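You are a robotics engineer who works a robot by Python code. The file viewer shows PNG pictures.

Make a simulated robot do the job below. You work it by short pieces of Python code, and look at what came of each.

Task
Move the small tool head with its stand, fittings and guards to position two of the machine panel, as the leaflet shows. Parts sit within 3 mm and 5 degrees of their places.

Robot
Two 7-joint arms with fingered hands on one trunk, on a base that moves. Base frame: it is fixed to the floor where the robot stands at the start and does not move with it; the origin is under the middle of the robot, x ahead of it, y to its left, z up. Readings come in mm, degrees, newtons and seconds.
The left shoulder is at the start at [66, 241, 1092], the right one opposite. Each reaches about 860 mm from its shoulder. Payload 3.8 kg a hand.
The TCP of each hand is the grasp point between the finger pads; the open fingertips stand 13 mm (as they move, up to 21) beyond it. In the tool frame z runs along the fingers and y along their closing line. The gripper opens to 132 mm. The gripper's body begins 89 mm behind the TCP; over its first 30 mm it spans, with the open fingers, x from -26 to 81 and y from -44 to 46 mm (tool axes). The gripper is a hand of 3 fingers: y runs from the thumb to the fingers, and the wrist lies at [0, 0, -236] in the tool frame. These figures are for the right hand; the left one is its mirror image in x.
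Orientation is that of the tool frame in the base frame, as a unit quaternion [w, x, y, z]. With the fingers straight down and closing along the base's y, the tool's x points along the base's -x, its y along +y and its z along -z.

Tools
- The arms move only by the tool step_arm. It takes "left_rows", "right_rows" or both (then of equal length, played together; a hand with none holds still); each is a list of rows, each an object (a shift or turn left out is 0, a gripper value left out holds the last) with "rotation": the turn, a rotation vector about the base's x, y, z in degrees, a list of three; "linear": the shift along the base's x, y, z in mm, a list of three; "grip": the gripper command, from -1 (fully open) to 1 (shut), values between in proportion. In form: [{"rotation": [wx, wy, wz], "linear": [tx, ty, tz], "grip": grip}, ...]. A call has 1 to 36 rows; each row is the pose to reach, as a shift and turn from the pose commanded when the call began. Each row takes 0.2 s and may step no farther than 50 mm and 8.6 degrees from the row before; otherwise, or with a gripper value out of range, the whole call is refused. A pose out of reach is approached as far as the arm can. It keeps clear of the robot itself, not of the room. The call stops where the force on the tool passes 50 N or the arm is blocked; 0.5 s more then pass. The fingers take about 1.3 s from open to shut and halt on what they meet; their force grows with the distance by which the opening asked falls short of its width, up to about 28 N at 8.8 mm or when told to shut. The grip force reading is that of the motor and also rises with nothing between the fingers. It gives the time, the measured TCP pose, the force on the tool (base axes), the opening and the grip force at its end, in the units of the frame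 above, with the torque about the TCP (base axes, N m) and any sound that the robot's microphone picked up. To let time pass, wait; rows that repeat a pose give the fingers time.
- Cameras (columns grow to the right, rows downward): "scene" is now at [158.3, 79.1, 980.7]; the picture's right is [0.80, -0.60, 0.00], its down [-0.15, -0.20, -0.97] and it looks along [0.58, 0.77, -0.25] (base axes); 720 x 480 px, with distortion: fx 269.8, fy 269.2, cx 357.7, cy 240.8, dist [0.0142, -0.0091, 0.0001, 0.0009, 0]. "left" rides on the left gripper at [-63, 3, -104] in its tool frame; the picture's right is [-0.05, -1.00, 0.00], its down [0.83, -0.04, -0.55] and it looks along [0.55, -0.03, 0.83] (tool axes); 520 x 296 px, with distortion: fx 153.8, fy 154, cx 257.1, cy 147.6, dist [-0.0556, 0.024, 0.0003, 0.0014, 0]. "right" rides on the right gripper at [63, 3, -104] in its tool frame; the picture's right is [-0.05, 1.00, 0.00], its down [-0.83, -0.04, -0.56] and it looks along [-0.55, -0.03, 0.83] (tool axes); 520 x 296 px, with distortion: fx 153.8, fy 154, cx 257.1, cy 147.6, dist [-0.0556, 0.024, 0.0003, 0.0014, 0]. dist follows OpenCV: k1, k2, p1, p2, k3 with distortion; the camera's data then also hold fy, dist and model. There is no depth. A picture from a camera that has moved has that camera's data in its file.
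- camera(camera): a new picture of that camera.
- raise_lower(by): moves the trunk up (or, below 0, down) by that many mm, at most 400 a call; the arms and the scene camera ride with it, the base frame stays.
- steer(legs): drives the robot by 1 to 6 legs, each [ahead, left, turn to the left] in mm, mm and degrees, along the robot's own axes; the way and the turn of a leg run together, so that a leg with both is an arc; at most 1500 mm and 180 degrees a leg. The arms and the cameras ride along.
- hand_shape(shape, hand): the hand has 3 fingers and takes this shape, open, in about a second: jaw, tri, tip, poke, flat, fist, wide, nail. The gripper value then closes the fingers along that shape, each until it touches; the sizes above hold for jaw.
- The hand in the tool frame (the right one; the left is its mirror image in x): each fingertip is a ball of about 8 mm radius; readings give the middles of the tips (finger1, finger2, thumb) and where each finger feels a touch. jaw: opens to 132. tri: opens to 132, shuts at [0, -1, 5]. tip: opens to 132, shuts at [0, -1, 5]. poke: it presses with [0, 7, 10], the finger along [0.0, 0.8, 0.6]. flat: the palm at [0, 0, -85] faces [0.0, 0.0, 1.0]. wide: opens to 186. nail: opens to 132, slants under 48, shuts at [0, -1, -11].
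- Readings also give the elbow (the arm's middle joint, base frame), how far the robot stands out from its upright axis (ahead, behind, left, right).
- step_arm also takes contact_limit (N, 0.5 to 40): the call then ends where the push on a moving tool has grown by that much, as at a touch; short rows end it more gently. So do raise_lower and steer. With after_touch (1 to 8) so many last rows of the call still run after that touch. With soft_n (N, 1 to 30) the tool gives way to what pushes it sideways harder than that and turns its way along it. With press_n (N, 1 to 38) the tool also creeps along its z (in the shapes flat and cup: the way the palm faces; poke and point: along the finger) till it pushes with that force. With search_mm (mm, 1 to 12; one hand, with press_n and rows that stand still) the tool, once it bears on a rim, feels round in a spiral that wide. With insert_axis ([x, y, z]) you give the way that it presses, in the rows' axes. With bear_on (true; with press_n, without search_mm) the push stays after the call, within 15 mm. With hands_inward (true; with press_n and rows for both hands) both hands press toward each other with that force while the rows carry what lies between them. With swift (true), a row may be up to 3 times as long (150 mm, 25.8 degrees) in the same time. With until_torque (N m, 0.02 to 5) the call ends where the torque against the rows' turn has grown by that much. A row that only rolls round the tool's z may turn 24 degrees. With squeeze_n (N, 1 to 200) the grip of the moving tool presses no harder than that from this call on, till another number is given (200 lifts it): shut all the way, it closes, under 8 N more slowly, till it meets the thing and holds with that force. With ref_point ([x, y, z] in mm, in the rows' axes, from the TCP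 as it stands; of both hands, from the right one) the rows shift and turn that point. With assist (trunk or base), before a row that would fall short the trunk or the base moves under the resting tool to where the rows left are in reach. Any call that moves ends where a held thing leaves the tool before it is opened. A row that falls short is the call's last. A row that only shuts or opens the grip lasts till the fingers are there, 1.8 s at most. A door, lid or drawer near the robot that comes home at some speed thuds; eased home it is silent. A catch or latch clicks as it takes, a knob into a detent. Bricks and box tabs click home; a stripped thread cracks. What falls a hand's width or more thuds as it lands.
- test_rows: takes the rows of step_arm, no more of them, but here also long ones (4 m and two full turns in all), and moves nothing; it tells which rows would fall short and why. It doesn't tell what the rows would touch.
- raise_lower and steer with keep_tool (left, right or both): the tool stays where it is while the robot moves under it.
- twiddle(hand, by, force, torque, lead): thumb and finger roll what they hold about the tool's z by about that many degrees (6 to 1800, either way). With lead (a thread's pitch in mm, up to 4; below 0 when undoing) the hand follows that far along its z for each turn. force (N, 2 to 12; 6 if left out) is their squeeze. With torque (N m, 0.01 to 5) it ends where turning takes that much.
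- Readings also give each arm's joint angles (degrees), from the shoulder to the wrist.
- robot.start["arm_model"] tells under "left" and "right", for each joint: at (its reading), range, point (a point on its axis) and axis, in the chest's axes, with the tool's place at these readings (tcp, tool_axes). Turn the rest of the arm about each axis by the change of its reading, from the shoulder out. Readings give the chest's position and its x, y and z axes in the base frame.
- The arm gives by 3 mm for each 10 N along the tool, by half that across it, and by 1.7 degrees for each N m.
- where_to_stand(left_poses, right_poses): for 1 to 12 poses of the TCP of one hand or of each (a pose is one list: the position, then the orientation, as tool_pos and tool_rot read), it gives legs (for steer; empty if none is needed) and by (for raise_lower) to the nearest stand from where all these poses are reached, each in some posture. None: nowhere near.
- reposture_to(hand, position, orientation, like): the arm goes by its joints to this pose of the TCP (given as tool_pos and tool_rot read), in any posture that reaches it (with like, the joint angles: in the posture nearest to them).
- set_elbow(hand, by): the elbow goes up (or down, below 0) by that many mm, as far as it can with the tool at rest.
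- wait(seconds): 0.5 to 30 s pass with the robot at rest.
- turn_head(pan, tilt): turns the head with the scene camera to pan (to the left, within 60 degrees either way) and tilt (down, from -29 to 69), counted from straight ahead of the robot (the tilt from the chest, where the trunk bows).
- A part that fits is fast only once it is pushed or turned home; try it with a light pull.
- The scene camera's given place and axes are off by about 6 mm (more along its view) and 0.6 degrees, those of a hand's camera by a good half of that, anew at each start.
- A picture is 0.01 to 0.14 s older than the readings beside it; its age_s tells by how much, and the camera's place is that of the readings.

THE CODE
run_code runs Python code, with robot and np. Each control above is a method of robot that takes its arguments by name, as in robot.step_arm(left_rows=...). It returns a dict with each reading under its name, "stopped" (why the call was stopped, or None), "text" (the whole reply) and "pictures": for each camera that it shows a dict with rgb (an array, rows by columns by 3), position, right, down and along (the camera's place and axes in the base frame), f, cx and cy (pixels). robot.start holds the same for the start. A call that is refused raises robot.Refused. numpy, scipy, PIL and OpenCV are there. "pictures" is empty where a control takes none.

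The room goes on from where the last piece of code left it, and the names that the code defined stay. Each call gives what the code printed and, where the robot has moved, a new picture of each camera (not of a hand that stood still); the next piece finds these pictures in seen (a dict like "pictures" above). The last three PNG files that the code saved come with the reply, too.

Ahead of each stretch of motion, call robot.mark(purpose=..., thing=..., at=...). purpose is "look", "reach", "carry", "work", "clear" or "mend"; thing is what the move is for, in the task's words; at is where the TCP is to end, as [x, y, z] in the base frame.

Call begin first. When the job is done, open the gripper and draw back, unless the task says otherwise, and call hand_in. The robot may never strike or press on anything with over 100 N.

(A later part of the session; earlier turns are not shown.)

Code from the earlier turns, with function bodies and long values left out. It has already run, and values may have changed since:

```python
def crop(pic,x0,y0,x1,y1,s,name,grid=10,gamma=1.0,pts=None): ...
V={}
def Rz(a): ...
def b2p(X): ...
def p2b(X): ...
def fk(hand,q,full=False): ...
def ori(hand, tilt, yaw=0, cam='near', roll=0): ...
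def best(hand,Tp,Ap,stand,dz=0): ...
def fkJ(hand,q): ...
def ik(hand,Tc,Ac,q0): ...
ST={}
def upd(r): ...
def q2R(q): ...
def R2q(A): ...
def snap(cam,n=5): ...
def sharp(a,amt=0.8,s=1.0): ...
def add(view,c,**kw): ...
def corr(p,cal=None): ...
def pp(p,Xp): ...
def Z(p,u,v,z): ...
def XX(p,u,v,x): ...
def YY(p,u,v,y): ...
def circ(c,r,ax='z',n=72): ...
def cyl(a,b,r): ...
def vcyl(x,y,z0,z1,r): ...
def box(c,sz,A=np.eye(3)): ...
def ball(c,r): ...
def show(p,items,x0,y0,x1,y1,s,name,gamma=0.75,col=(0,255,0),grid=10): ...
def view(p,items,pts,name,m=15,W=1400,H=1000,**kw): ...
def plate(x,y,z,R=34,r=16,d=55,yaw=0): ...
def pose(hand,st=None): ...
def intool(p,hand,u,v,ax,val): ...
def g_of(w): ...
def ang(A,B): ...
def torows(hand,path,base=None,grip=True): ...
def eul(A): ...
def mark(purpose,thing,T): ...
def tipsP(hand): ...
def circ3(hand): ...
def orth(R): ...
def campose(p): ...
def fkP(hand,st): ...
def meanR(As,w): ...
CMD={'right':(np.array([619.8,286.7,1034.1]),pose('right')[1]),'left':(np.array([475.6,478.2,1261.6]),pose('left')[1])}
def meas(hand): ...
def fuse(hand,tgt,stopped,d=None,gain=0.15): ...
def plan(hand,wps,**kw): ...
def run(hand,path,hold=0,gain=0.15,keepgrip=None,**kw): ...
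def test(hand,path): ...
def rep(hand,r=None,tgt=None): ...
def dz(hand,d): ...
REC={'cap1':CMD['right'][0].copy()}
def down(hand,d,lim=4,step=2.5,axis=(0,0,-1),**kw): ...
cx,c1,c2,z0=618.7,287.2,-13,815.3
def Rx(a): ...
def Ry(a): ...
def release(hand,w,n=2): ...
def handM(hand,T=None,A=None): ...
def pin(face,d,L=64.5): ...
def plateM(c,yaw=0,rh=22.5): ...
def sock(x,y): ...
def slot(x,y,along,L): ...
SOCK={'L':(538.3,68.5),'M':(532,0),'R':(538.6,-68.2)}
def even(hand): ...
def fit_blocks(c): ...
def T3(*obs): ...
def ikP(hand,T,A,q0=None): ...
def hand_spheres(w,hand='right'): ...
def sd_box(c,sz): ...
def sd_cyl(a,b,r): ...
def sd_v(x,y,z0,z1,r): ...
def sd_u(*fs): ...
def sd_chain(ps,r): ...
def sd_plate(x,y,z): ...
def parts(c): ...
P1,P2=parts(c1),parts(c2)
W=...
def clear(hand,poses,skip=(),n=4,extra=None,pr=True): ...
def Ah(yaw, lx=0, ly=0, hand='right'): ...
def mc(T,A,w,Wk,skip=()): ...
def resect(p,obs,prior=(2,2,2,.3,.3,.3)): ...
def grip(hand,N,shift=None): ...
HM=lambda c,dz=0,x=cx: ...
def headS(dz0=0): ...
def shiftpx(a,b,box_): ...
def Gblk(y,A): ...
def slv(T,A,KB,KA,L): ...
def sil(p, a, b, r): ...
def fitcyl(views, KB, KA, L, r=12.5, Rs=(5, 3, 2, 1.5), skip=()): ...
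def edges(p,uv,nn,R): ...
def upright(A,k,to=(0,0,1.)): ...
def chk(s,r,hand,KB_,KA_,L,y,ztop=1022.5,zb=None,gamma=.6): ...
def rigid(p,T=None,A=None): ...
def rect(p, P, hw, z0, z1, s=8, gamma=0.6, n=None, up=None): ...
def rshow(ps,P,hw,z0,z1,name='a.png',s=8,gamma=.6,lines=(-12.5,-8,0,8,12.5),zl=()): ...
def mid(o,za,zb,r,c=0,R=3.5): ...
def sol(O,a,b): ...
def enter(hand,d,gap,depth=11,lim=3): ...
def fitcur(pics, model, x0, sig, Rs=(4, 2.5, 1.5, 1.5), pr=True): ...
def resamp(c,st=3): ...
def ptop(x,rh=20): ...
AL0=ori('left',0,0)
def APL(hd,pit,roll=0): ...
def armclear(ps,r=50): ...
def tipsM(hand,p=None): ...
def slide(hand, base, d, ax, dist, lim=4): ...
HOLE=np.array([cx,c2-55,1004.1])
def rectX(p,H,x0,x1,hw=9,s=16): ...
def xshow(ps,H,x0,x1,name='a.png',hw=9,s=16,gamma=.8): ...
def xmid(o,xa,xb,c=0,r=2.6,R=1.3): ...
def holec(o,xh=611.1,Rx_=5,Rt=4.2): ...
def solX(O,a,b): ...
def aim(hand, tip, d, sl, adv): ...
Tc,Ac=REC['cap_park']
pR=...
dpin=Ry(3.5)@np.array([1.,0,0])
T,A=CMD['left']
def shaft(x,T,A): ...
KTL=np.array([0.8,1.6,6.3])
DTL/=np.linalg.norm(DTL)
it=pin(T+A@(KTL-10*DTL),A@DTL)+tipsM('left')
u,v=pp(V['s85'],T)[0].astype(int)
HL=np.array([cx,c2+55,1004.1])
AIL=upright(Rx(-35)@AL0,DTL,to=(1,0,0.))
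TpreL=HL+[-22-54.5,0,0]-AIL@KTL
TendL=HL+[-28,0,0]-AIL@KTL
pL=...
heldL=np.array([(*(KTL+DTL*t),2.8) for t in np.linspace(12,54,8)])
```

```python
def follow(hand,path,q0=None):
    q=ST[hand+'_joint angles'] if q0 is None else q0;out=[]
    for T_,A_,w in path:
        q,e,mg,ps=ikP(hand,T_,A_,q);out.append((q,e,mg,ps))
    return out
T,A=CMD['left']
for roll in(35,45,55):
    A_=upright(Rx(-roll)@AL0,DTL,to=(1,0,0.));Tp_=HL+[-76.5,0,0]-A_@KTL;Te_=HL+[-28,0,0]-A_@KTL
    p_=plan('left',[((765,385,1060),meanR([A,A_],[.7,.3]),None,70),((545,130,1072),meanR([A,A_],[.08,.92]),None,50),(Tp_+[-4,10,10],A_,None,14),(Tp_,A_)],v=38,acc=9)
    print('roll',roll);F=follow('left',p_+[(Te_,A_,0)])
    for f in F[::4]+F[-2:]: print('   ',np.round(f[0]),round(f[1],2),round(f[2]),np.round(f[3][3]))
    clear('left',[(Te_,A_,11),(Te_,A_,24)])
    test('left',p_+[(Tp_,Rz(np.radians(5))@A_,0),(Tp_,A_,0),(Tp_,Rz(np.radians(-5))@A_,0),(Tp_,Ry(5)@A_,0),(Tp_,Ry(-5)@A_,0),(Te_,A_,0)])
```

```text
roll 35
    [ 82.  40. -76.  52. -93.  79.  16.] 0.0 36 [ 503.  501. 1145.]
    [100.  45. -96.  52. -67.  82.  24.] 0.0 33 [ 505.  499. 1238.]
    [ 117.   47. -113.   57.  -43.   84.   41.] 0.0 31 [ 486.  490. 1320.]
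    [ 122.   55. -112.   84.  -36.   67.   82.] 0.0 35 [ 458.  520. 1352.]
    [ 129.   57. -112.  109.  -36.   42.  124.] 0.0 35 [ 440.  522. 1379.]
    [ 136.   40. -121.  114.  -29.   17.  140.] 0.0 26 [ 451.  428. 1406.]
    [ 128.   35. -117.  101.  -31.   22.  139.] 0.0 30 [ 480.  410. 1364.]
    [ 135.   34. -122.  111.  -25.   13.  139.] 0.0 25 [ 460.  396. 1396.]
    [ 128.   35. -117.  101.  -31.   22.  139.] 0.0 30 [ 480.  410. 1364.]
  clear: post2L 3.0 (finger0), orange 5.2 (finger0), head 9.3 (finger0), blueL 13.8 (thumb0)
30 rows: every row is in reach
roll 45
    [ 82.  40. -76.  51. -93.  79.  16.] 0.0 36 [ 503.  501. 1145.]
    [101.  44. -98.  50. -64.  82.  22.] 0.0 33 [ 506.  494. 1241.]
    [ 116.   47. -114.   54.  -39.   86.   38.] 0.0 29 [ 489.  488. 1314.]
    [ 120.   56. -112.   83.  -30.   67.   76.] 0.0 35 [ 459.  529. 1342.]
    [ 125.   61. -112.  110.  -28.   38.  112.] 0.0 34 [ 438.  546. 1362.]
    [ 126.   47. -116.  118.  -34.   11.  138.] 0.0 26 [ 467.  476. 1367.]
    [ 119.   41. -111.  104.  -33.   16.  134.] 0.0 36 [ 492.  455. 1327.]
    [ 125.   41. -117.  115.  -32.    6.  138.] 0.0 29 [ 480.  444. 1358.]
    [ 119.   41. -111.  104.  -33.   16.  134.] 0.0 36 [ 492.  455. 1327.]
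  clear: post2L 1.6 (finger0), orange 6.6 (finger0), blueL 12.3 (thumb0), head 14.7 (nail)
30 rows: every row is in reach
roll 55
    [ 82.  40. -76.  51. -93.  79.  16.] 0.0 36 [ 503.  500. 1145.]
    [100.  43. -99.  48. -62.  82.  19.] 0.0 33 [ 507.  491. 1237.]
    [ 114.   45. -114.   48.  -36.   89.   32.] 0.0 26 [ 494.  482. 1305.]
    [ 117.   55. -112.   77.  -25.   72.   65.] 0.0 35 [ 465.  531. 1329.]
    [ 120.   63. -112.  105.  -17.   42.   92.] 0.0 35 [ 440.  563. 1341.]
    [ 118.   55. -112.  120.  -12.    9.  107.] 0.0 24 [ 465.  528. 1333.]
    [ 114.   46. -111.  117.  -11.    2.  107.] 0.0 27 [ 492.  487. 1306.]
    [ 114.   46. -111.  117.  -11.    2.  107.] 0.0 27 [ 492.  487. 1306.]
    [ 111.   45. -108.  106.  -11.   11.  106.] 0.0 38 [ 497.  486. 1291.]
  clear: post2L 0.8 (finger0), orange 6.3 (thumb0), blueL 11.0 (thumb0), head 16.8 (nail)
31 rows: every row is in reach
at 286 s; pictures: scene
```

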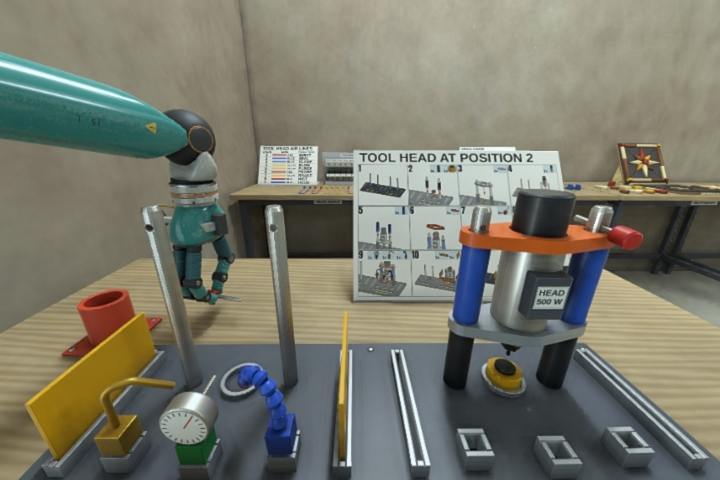

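```python
DTL=np.array([1,0.0,0.01]);DTL/=np.linalg.norm(DTL);KTL=np.array([1.0,1.6,6.0])
AIL=upright(Rx(-35)@AL0,DTL,to=(1,0,0.));TpreL=HL+[-22-54.5,0,0]-AIL@KTL;TendL=HL+[-28,0,0]-AIL@KTL
pL=plan('left',[((765,385,1066),meanR([A,AIL],[.7,.3]),None,70),((545,130,1076),meanR([A,AIL],[.08,.92]),None,50),(TpreL+[-4,10,10],AIL,None,14),(TpreL,AIL)],v=38,acc=9)
mark('carry','pin',TendL)
r=run('left',pL,hold=1)
V['l87']=rigid(snap('left',10));V['s87']=snap('scene',10)
O=xshow([V['s87'],V['l87']],HL,550,625)
for o,c in zip(O,(0,0)): print(o[3],'hole',holec(o),[xmid(o,a,a+5,c,2.8,2) for a in(560,570,578,583,588,592)])
```

```text
t=291.9 left p=[543.4, 47.0, 1011.3] F=[0.3, 0.2, -0.7] M=[0.0, 0.0, 0.01] w=10.7 gf=12.2
   q [119.9, 40.2, -104.1, 110.2, -65.2, 27.0, 171.2] tips [[-12.0, 12.1, 5.3], [12.3, 12.9, 5.1], [0.1, -12.6, 3.3]]
   > left_touch: [[-7.8, 8.1, 6.1], [7.6, 9.0, 5.0], [0.7, -5.8, 4.9]]
   meas [ 541.704   46.801 1009.962] dev [0.564 0.054 1.873] rot [0.136 0.194 0.005] cmd [ 541.225   46.754 1008.37 ]
[-0.    -0.523  0.853] hole (610.92, -0.7) [(-0.19, 2.78), (-0.94, 3.41), (-1.41, 2.25), (-1.53, 2.38), (-1.56, 2.41), (-1.53, 2.38)]
[-0.    -0.836  0.549] hole (612.89, 0.4) [(0.66, 1.5), (0.66, 1.5), (-0.56, 2.78), (0.78, 1.62), (-0.31, 2.66), (0.62, 1.47)]
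at 292 s; pictures: scene, left, a.png
```

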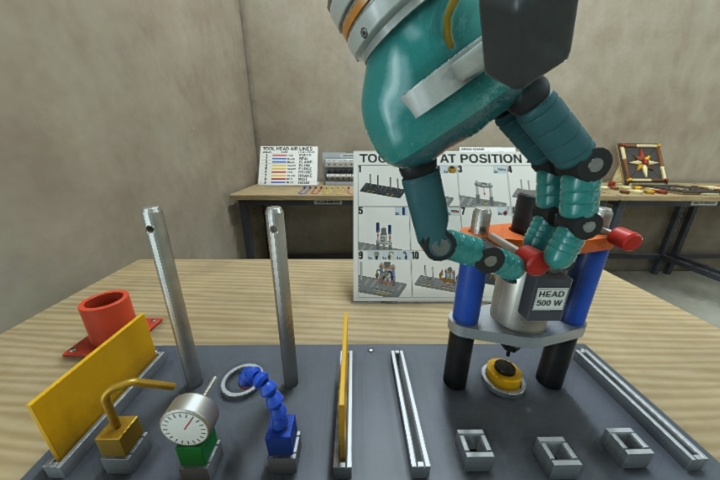

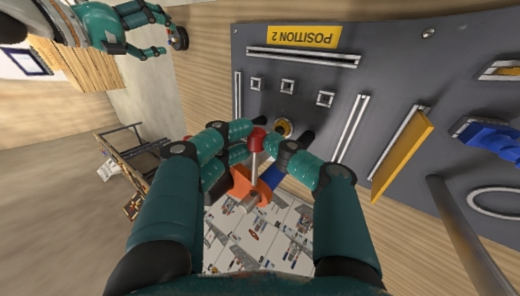

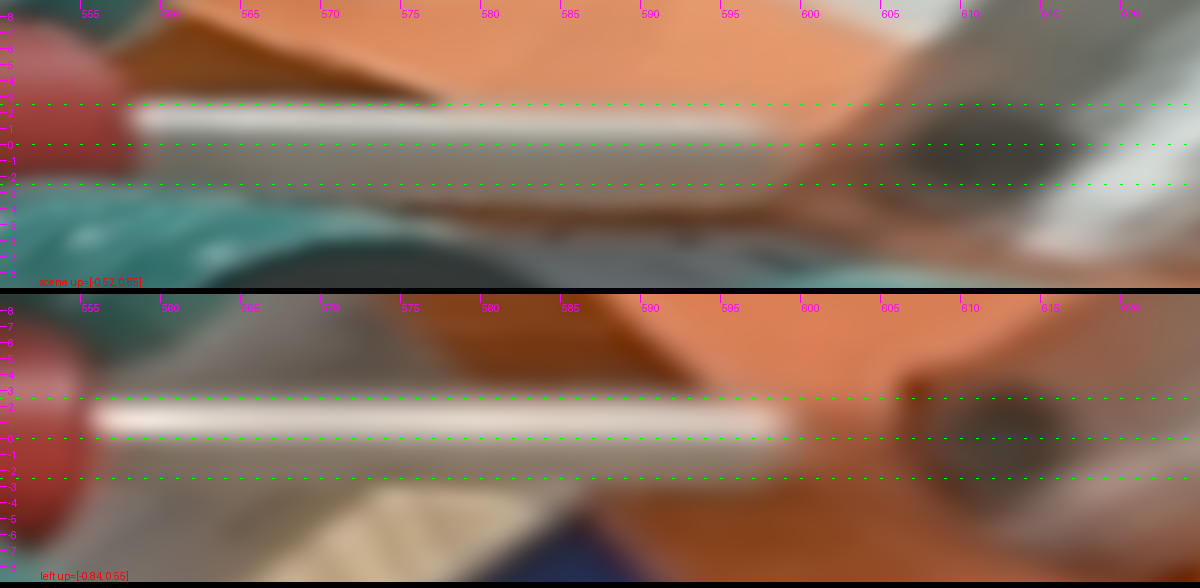

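```python
d=np.array([0,-.2,-.4]);sl=np.array([0,-.008,-.026])
T1,A1=aim('left',HL+d+[598-cx,0,0],d,sl,10.3)
r=run('left',[(T1+[-8,0,0],A1,0),(T1+[-3.5,0,0],A1,0),(T1,A1,0)],gain=0,contact_limit=2)
V['l88']=rigid(snap('left',12));V['s88']=snap('scene',12)
O=xshow([V['s88'],V['l88']],HL,560,635)
for o,c in zip(O,(-.6,0)): print(o[3],'hole',holec(o),[xmid(o,a,a+5,c,2.9,.9) for a in(572,577,582,587,592,597,602)])
u,v=pp(V['s88'],HL)[0].astype(int);crop(V['s88'],u-22,v-25,u+38,v+30,16,'b.png',gamma=.8)
u,v=pp(V['l88'],HL)[0].astype(int);crop(V['l88'],u-25,v-35,u+25,v+20,16,'c.png',gamma=.8)
```

```text
t=293.0 left p=[552.8, 47.4, 1008.7] F=[-0.0, 0.7, 0.5] M=[0.0, 0.0, 0.01] w=10.7 gf=12.1
   q [124.0, 38.7, -109.2, 109.6, -61.5, 22.6, 168.6] tips [[-12.0, 12.1, 5.3], [12.3, 12.9, 5.1], [0.1, -12.6, 3.3]]
   > left_touch: [[-7.8, 8.6, 6.8], [8.4, 9.0, 5.7], [-0.4, -6.3, 4.9]]
   meas [ 551.424   46.    1007.895] dev [ 0.04  -0.499  0.603] rot [ 0.074 -0.15   0.013] cmd [ 551.385   46.5   1007.292]
[-0.    -0.524  0.852] hole (612.0, -0.83) [(-0.69, 3.34), (-1.44, 2.84), (-1.47, 2.88), (-0.94, 2.34), (-0.88, 2.28), (-0.94, 2.34), (-0.69, 2.09)]
[-0.    -0.831  0.556] hole (612.98, -1.07) [(-0.88, 2.91), (-0.47, 2.5), (-0.53, 2.62), (-0.28, 2.56), (-0.44, 2.53), (-0.41, 2.44), (-0.41, 2.5)]
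at 293 s; pictures: scene, left, a.png, b.png, c.png
```

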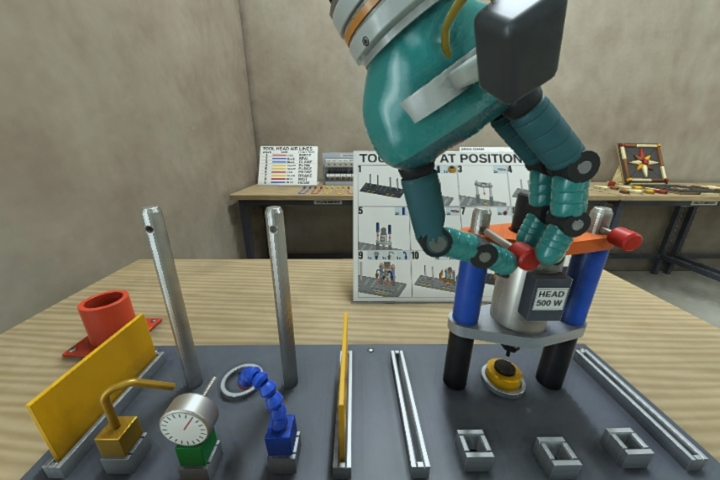

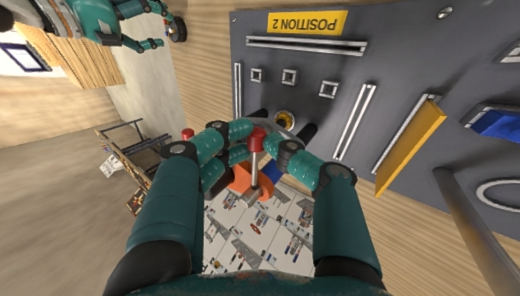

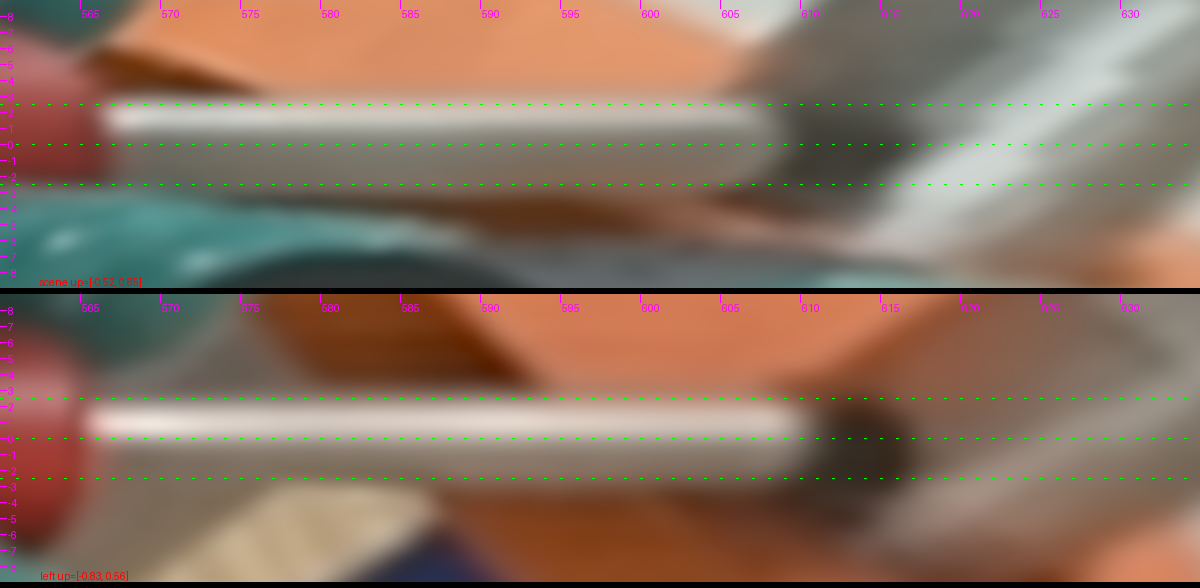

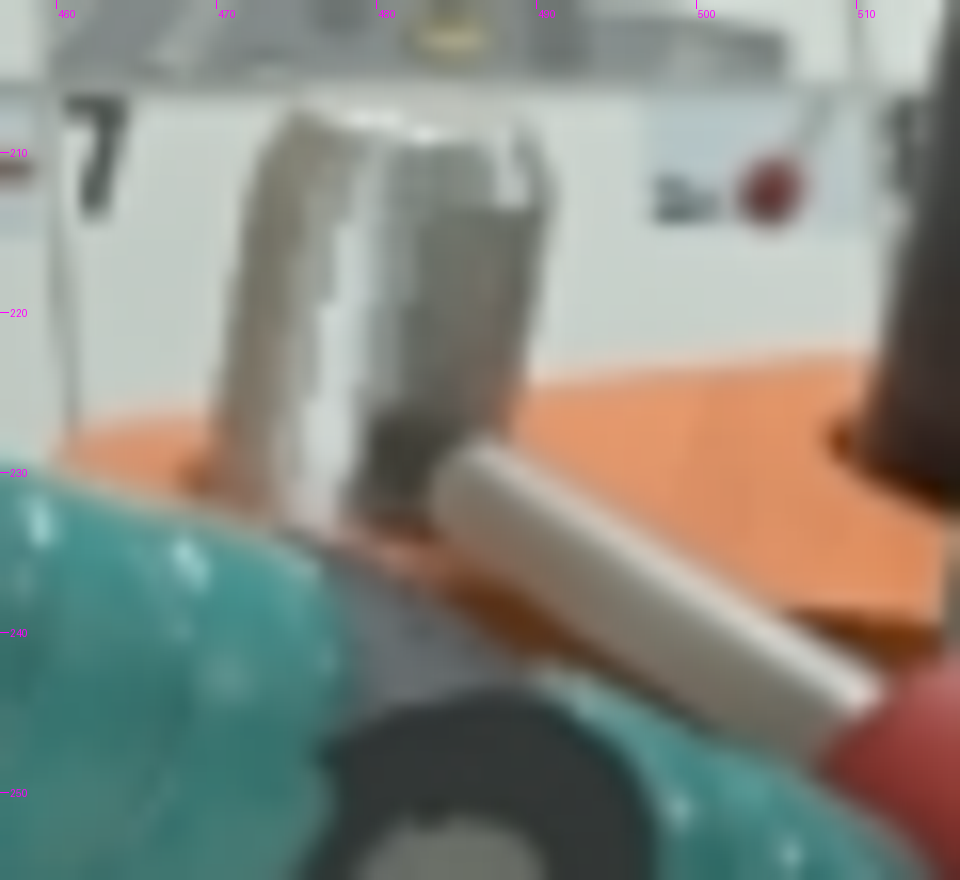

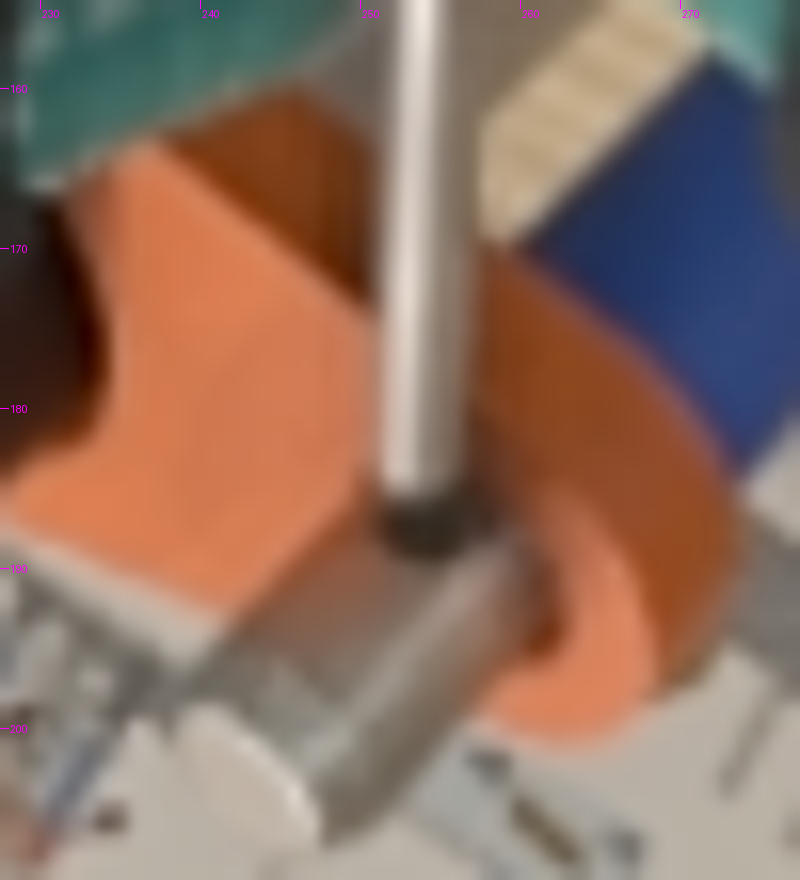

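```python
T,A=CMD['left'];T1=T+[0,0.5,-0.25]
xs=[1.5,3,4.5,6.5,9,12,16,20,24,28,32,35,37.5]
r=run('left',[(T1+[x_,0,0],A,0) for x_ in xs],gain=0,contact_limit=2.5)
V['l89']=rigid(snap('left',8));V['s89']=snap('scene',8)
O=xshow([V['s89'],V['l89']],HL,575,655)
```

```text
t=296.1 left p=[590.3, 47.5, 1009.3] F=[0.1, -0.3, -0.4] M=[-0.03, -0.01, 0.0] w=10.6 gf=12.5
   q [122.7, 37.5, -110.3, 101.5, -48.8, 25.2, 153.5] tips [[-12.0, 12.1, 5.3], [12.3, 12.9, 5.1], [0.1, -12.6, 3.3]]
   > left_touch: [[-9.1, 8.0, 5.5], [7.8, 9.1, 4.5], [0.0, -6.9, 4.3]]
   meas [ 589.171   47.386 1008.739] dev [0.287 0.386 1.697] rot [-0.011 -0.123  0.01 ] cmd [ 588.885   47.    1007.042]
at 296 s; pictures: scene, left, a.png
```

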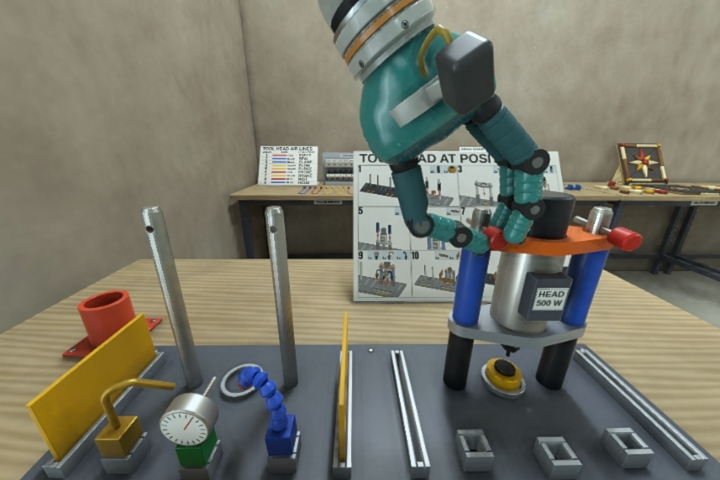

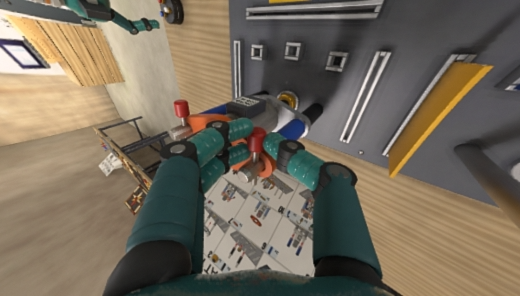

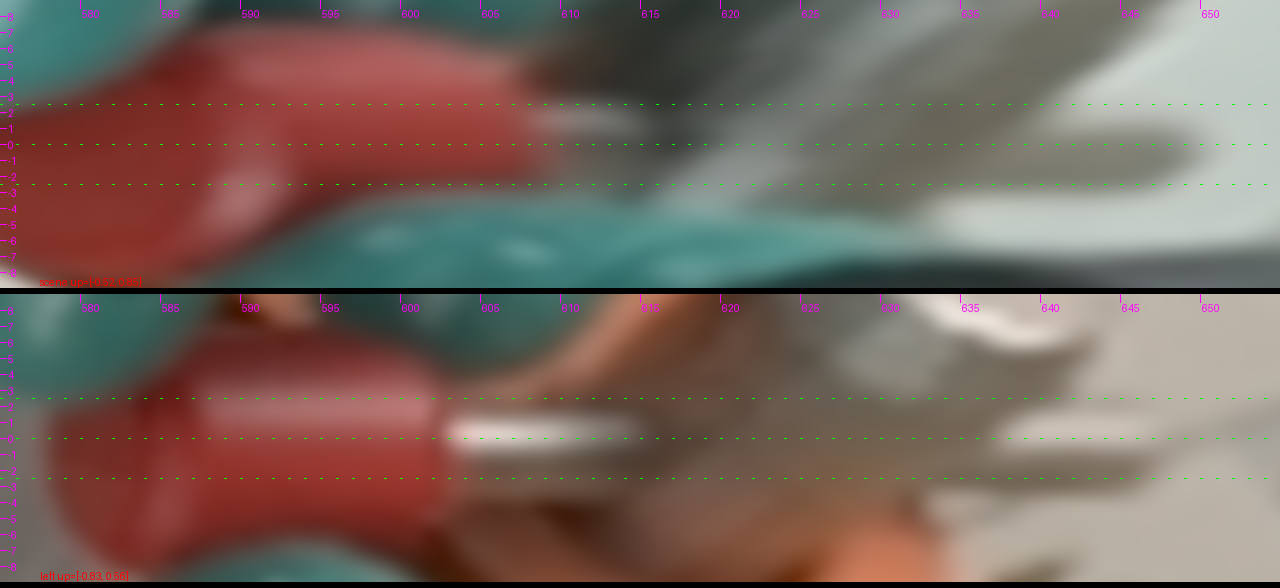

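```python
W['pinL']=P2['pinL'];REC['pinL2']=CMD['left']
import re
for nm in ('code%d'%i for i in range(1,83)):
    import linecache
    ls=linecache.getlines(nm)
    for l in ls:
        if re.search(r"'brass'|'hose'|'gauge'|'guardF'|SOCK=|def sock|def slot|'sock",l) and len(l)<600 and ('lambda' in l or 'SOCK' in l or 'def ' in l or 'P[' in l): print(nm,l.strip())
print(SOCK)
def bestik(hand,T,A,seeds):
    b=None
    for s in seeds:
        q,e,mg,ps=ikP(hand,T,A,s)
        if e<.1 and (b is None or mg>b[1]): b=(np.round(q).astype(int).tolist(),round(mg),np.round(ps[3]).tolist())
    return b
SR=[[65,70,-66,130,76,-84,-60],[83,7,-72,89,44,-85,-14],[90,50,-65,110,80,-90,-90]]
SL=[[83,96,-59,113,-72,96,39],[110,2,-73,49,-83,92,69],[100,45,-90,100,-70,70,120],[65,70,-66,130,-76,84,60]]
for nm,(sx,sy) in dict(L=(538.3,68.5),M=(532,0),R=(538.6,-68.2)).items():
    for c in(c1,c2):
        for tilt in(0,15):
            T_=np.array([sx,c+sy,849]);print(nm,round(c),tilt,'R',bestik('right',T_,ori('right',tilt,0),SR),'| L',bestik('left',T_,ori('left',tilt,0),SL))
```

```text
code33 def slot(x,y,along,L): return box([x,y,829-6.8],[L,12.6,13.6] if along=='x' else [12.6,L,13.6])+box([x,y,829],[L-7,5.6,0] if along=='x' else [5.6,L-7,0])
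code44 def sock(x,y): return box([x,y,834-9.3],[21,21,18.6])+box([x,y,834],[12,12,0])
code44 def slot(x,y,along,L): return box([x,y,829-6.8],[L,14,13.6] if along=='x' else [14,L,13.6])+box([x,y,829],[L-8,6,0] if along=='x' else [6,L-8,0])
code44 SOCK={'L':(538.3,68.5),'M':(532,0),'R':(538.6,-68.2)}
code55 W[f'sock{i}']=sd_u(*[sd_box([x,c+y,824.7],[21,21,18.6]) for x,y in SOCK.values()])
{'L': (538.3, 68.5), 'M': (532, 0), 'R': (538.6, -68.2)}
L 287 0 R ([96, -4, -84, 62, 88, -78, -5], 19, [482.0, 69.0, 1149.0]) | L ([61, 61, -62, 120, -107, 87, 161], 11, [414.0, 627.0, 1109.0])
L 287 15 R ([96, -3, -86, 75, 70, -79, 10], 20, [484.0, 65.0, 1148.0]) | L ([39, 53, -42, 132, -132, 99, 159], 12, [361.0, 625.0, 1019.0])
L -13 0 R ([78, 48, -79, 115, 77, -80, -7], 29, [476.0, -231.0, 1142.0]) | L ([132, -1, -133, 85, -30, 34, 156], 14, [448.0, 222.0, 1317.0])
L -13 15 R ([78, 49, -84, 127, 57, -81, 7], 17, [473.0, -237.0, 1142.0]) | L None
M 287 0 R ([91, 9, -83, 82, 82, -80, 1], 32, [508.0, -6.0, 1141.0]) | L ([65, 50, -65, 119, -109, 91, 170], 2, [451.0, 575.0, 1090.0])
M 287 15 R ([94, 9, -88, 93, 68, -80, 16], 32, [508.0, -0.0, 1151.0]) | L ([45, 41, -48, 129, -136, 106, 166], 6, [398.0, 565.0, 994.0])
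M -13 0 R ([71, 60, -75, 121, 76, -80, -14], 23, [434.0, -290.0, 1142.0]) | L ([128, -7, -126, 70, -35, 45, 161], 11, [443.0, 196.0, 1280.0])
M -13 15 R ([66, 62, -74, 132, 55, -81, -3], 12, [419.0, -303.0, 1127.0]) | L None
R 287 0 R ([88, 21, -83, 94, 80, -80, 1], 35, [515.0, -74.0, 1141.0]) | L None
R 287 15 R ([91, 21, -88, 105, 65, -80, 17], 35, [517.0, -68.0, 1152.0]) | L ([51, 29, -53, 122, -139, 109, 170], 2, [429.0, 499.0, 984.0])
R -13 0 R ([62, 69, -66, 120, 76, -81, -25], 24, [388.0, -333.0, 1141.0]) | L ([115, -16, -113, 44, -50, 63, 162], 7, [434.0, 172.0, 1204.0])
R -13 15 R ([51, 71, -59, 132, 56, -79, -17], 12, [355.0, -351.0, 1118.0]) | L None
at 296 s; pictures: none, as the robot has not moved
```

```python
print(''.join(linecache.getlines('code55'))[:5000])
crop(V['s85'],70,340,330,480,5,'a.png',gamma=.75)
crop(V['l88'],400,40,520,200,7,'b.png',gamma=.75)
crop(V['r52'],130,0,400,110,5,'c.png',gamma=.75)
```

```text
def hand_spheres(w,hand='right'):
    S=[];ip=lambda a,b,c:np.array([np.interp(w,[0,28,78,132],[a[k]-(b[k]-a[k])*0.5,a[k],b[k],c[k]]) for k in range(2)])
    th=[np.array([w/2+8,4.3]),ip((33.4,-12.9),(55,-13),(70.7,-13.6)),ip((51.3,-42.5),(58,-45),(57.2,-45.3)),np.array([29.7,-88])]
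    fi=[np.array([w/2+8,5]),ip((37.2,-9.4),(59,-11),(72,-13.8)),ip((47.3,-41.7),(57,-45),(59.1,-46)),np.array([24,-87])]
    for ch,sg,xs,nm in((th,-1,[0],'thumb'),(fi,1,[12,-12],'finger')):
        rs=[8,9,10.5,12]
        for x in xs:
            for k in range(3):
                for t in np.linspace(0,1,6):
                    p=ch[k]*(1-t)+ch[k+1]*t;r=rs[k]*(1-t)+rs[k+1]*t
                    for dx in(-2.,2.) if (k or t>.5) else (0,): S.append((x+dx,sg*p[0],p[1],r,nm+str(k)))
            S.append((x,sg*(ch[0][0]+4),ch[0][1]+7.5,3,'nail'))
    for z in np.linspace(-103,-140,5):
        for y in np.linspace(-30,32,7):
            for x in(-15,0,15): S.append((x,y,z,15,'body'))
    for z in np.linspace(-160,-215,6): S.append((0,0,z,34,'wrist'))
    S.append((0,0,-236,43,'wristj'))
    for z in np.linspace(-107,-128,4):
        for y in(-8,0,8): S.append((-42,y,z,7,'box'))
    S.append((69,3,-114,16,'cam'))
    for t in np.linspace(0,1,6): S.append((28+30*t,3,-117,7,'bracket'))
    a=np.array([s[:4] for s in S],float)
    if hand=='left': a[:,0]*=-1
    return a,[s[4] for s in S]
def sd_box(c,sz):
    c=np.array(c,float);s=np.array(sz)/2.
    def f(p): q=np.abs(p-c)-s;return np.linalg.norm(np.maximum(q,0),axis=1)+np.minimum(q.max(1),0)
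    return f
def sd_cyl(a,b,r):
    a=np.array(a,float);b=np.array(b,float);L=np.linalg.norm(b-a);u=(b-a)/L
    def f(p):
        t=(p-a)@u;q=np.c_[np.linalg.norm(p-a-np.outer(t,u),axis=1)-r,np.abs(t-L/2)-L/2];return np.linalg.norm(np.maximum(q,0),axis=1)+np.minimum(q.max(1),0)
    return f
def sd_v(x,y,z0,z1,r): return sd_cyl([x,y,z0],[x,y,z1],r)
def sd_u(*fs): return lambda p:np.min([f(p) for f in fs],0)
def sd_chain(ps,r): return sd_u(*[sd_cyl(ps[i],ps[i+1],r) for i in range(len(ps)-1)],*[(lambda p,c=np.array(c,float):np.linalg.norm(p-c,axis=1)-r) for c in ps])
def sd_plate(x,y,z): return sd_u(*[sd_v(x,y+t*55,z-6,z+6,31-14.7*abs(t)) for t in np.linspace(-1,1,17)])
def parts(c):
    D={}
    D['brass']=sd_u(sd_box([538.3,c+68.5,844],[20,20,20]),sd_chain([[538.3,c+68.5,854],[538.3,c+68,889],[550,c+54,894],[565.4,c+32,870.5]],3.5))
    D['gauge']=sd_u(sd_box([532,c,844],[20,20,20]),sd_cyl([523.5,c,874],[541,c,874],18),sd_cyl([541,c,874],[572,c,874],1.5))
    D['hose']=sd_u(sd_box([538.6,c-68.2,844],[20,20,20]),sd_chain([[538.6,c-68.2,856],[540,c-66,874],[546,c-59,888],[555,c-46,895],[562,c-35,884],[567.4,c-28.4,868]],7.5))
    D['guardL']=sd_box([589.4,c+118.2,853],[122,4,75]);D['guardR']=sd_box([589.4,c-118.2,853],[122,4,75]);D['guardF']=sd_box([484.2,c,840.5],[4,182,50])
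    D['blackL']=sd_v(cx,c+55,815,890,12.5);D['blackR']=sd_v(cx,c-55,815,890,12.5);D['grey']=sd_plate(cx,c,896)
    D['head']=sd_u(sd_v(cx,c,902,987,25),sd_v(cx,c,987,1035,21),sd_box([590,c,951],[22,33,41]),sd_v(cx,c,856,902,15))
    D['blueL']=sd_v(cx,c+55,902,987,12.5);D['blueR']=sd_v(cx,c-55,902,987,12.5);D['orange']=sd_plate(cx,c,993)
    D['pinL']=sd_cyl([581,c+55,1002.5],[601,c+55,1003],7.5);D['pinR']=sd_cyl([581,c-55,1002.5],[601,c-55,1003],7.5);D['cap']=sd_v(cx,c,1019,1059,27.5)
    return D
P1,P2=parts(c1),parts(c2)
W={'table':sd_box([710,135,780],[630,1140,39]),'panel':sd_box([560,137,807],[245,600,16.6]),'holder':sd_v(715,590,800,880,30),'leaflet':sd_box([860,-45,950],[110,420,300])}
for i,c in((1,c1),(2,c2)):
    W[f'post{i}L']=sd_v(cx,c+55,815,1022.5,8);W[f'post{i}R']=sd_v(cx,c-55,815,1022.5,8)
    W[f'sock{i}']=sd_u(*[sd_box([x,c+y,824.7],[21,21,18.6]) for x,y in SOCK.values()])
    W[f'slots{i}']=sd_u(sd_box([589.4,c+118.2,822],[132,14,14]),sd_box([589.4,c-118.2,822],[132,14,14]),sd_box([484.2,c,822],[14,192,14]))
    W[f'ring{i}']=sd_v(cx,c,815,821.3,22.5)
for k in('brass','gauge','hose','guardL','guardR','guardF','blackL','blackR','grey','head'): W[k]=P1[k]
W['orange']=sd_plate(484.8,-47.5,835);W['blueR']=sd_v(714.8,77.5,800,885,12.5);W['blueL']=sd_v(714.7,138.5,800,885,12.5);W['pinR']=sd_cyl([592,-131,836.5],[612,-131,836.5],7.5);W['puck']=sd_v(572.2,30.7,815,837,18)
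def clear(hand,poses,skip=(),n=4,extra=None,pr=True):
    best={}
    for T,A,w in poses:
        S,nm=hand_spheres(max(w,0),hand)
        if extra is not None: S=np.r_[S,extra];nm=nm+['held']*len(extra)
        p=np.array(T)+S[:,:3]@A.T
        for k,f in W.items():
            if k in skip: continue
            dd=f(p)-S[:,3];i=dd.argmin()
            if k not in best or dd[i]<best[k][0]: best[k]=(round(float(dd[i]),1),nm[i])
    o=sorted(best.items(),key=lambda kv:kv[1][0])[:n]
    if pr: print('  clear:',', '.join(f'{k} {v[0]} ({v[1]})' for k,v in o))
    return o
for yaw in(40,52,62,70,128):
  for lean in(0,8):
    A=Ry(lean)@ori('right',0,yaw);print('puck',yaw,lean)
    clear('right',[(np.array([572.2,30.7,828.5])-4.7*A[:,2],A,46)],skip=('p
at 296 s; pictures: a.png, b.png, c.png
```

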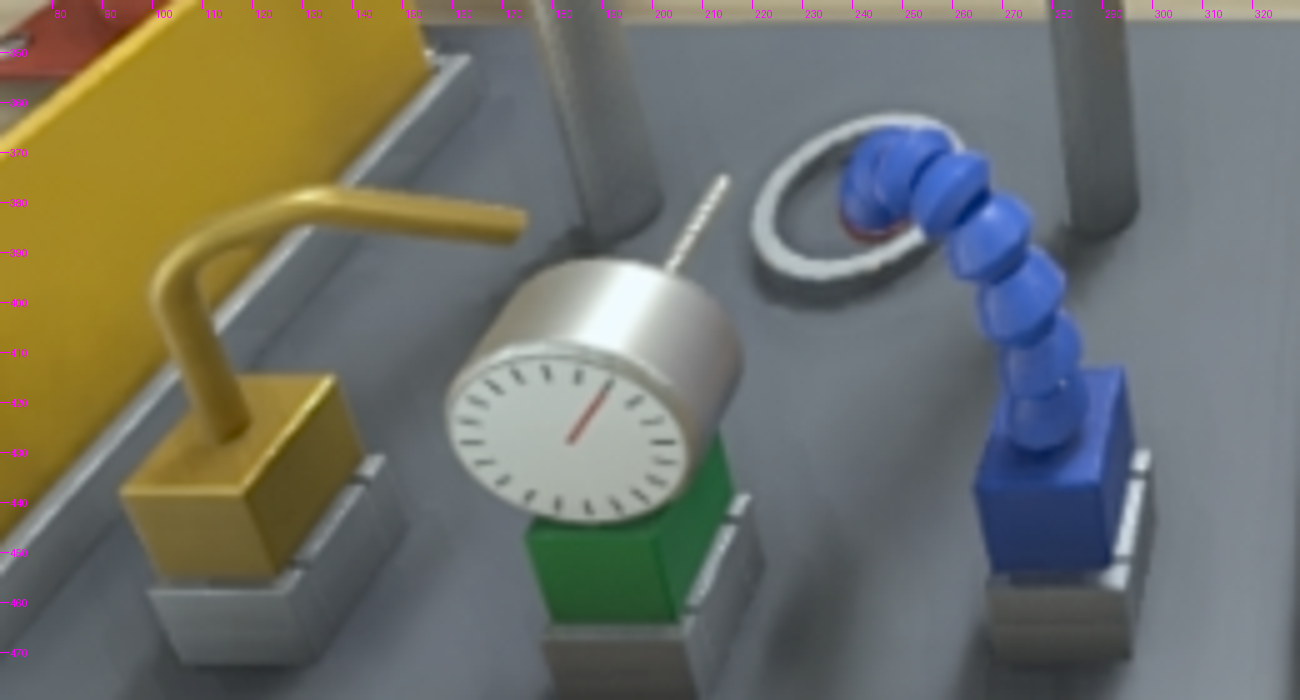

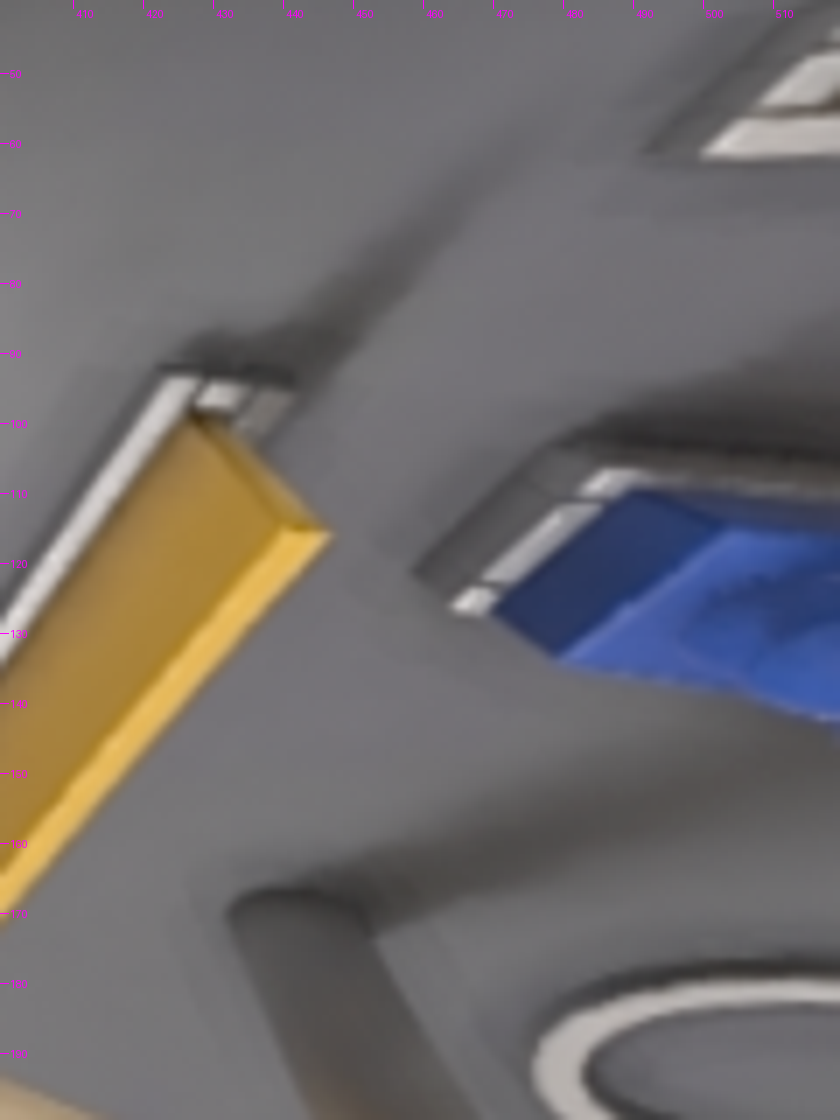

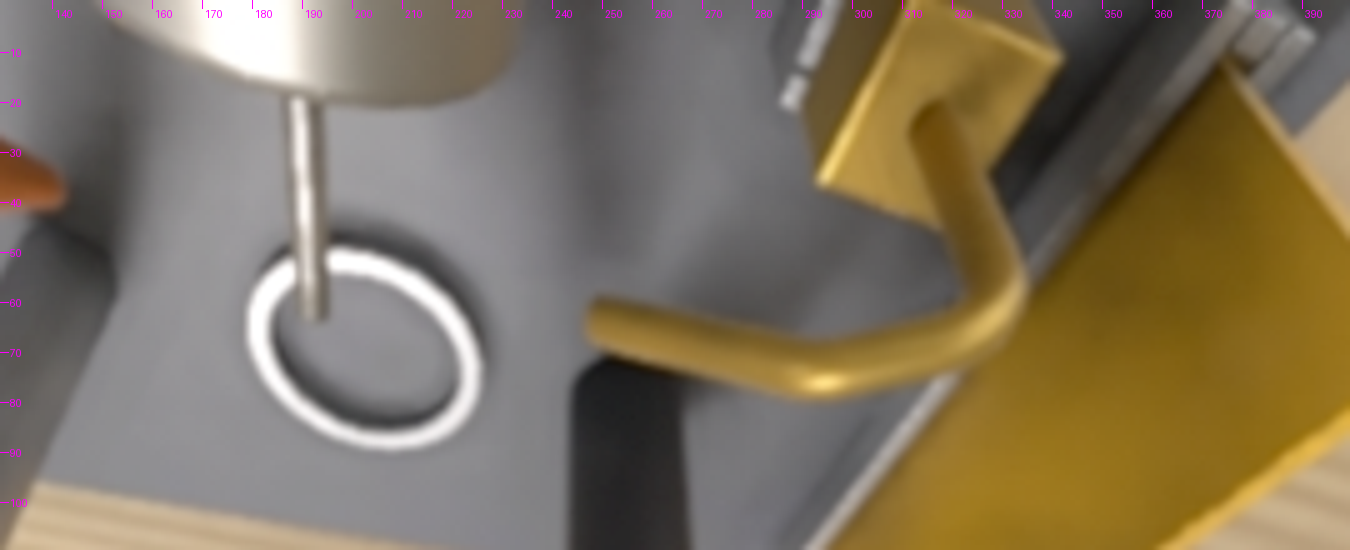

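```python
def corners(p,pts,z): return [np.round(Z(p,u,v,z),1).tolist() for u,v in pts]
s=V['s85'];f5=lambda X,Y:(70+X/5-.5,340+Y/5-.5)
for z in(852,854):
    print(z,'brass top',corners(s,[f5(120,491),f5(243,491),f5(334,375)],z),'hose top',corners(s,[f5(975,484),f5(1103,484),f5(1122,366)],z),'gauge',corners(s,[f5(525,534),f5(655,534)],z))
print('bottoms',corners(s,[f5(162,579),f5(277,579),f5(365,462),f5(990,571),f5(1112,571),f5(1136,458),f5(552,623),f5(677,623),f5(735,500)],834))
print('sockets',corners(s,[f5(148,591),f5(287,591),f5(386,456),f5(986,587),f5(1131,587),f5(1152,450),f5(541,626),f5(690,626),f5(752,494)],834))
it=[]
for k,(x_,y_) in SOCK.items(): it+=box([x_,c1+y_,843],[18,18,18])+box([x_,c1+y_,824.7],[21,21,18.6])
show(s,it,80,390,310,480,6,'a.png',gamma=.75)
for k in V:
    p=V[k]
    if p['cam']!='scene' and 'st' in p:
        cp=b2p(p['position']);uv=pp(p,[[532,c1,850],[538,c1+68,850],[538,c1-68,850]]);al=b2p(p['along'])
        d=np.linalg.norm(cp-[535,c1,850])
        if d<260 and (np.array([535,c1,850])-cp)@al>50 and ((uv>5)&(uv<[515,290])).all(): print(k,np.round(cp),round(d),np.round(uv).tolist())
```

```text
852 brass top [[531.0, 368.3, 852.0], [531.1, 348.5, 852.0], [551.2, 348.7, 852.0]] hose top [[531.6, 231.3, 852.0], [531.4, 210.6, 852.0], [551.8, 211.8, 852.0]] gauge [[524.4, 299.0, 852.0], [524.3, 278.8, 852.0]]
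854 brass top [[529.6, 366.4, 854.0], [529.7, 346.8, 854.0], [549.7, 347.0, 854.0]] hose top [[530.2, 230.6, 854.0], [530.0, 210.2, 854.0], [550.2, 211.4, 854.0]] gauge [[523.1, 297.8, 854.0], [523.0, 277.7, 854.0]]
bottoms [[529.0, 365.7, 834.0], [529.2, 346.7, 834.0], [548.7, 346.3, 834.0], [529.9, 230.3, 834.0], [529.7, 210.2, 834.0], [548.4, 210.0, 834.0], [522.6, 297.7, 834.0], [522.5, 277.8, 834.0], [541.7, 277.7, 834.0]]
sockets [[527.1, 366.4, 834.0], [527.3, 343.7, 834.0], [549.7, 343.3, 834.0], [527.5, 230.2, 834.0], [527.3, 206.6, 834.0], [549.8, 207.4, 834.0], [522.2, 299.2, 834.0], [522.1, 275.5, 834.0], [542.7, 275.2, 834.0]]
at 296 s; pictures: a.png
```

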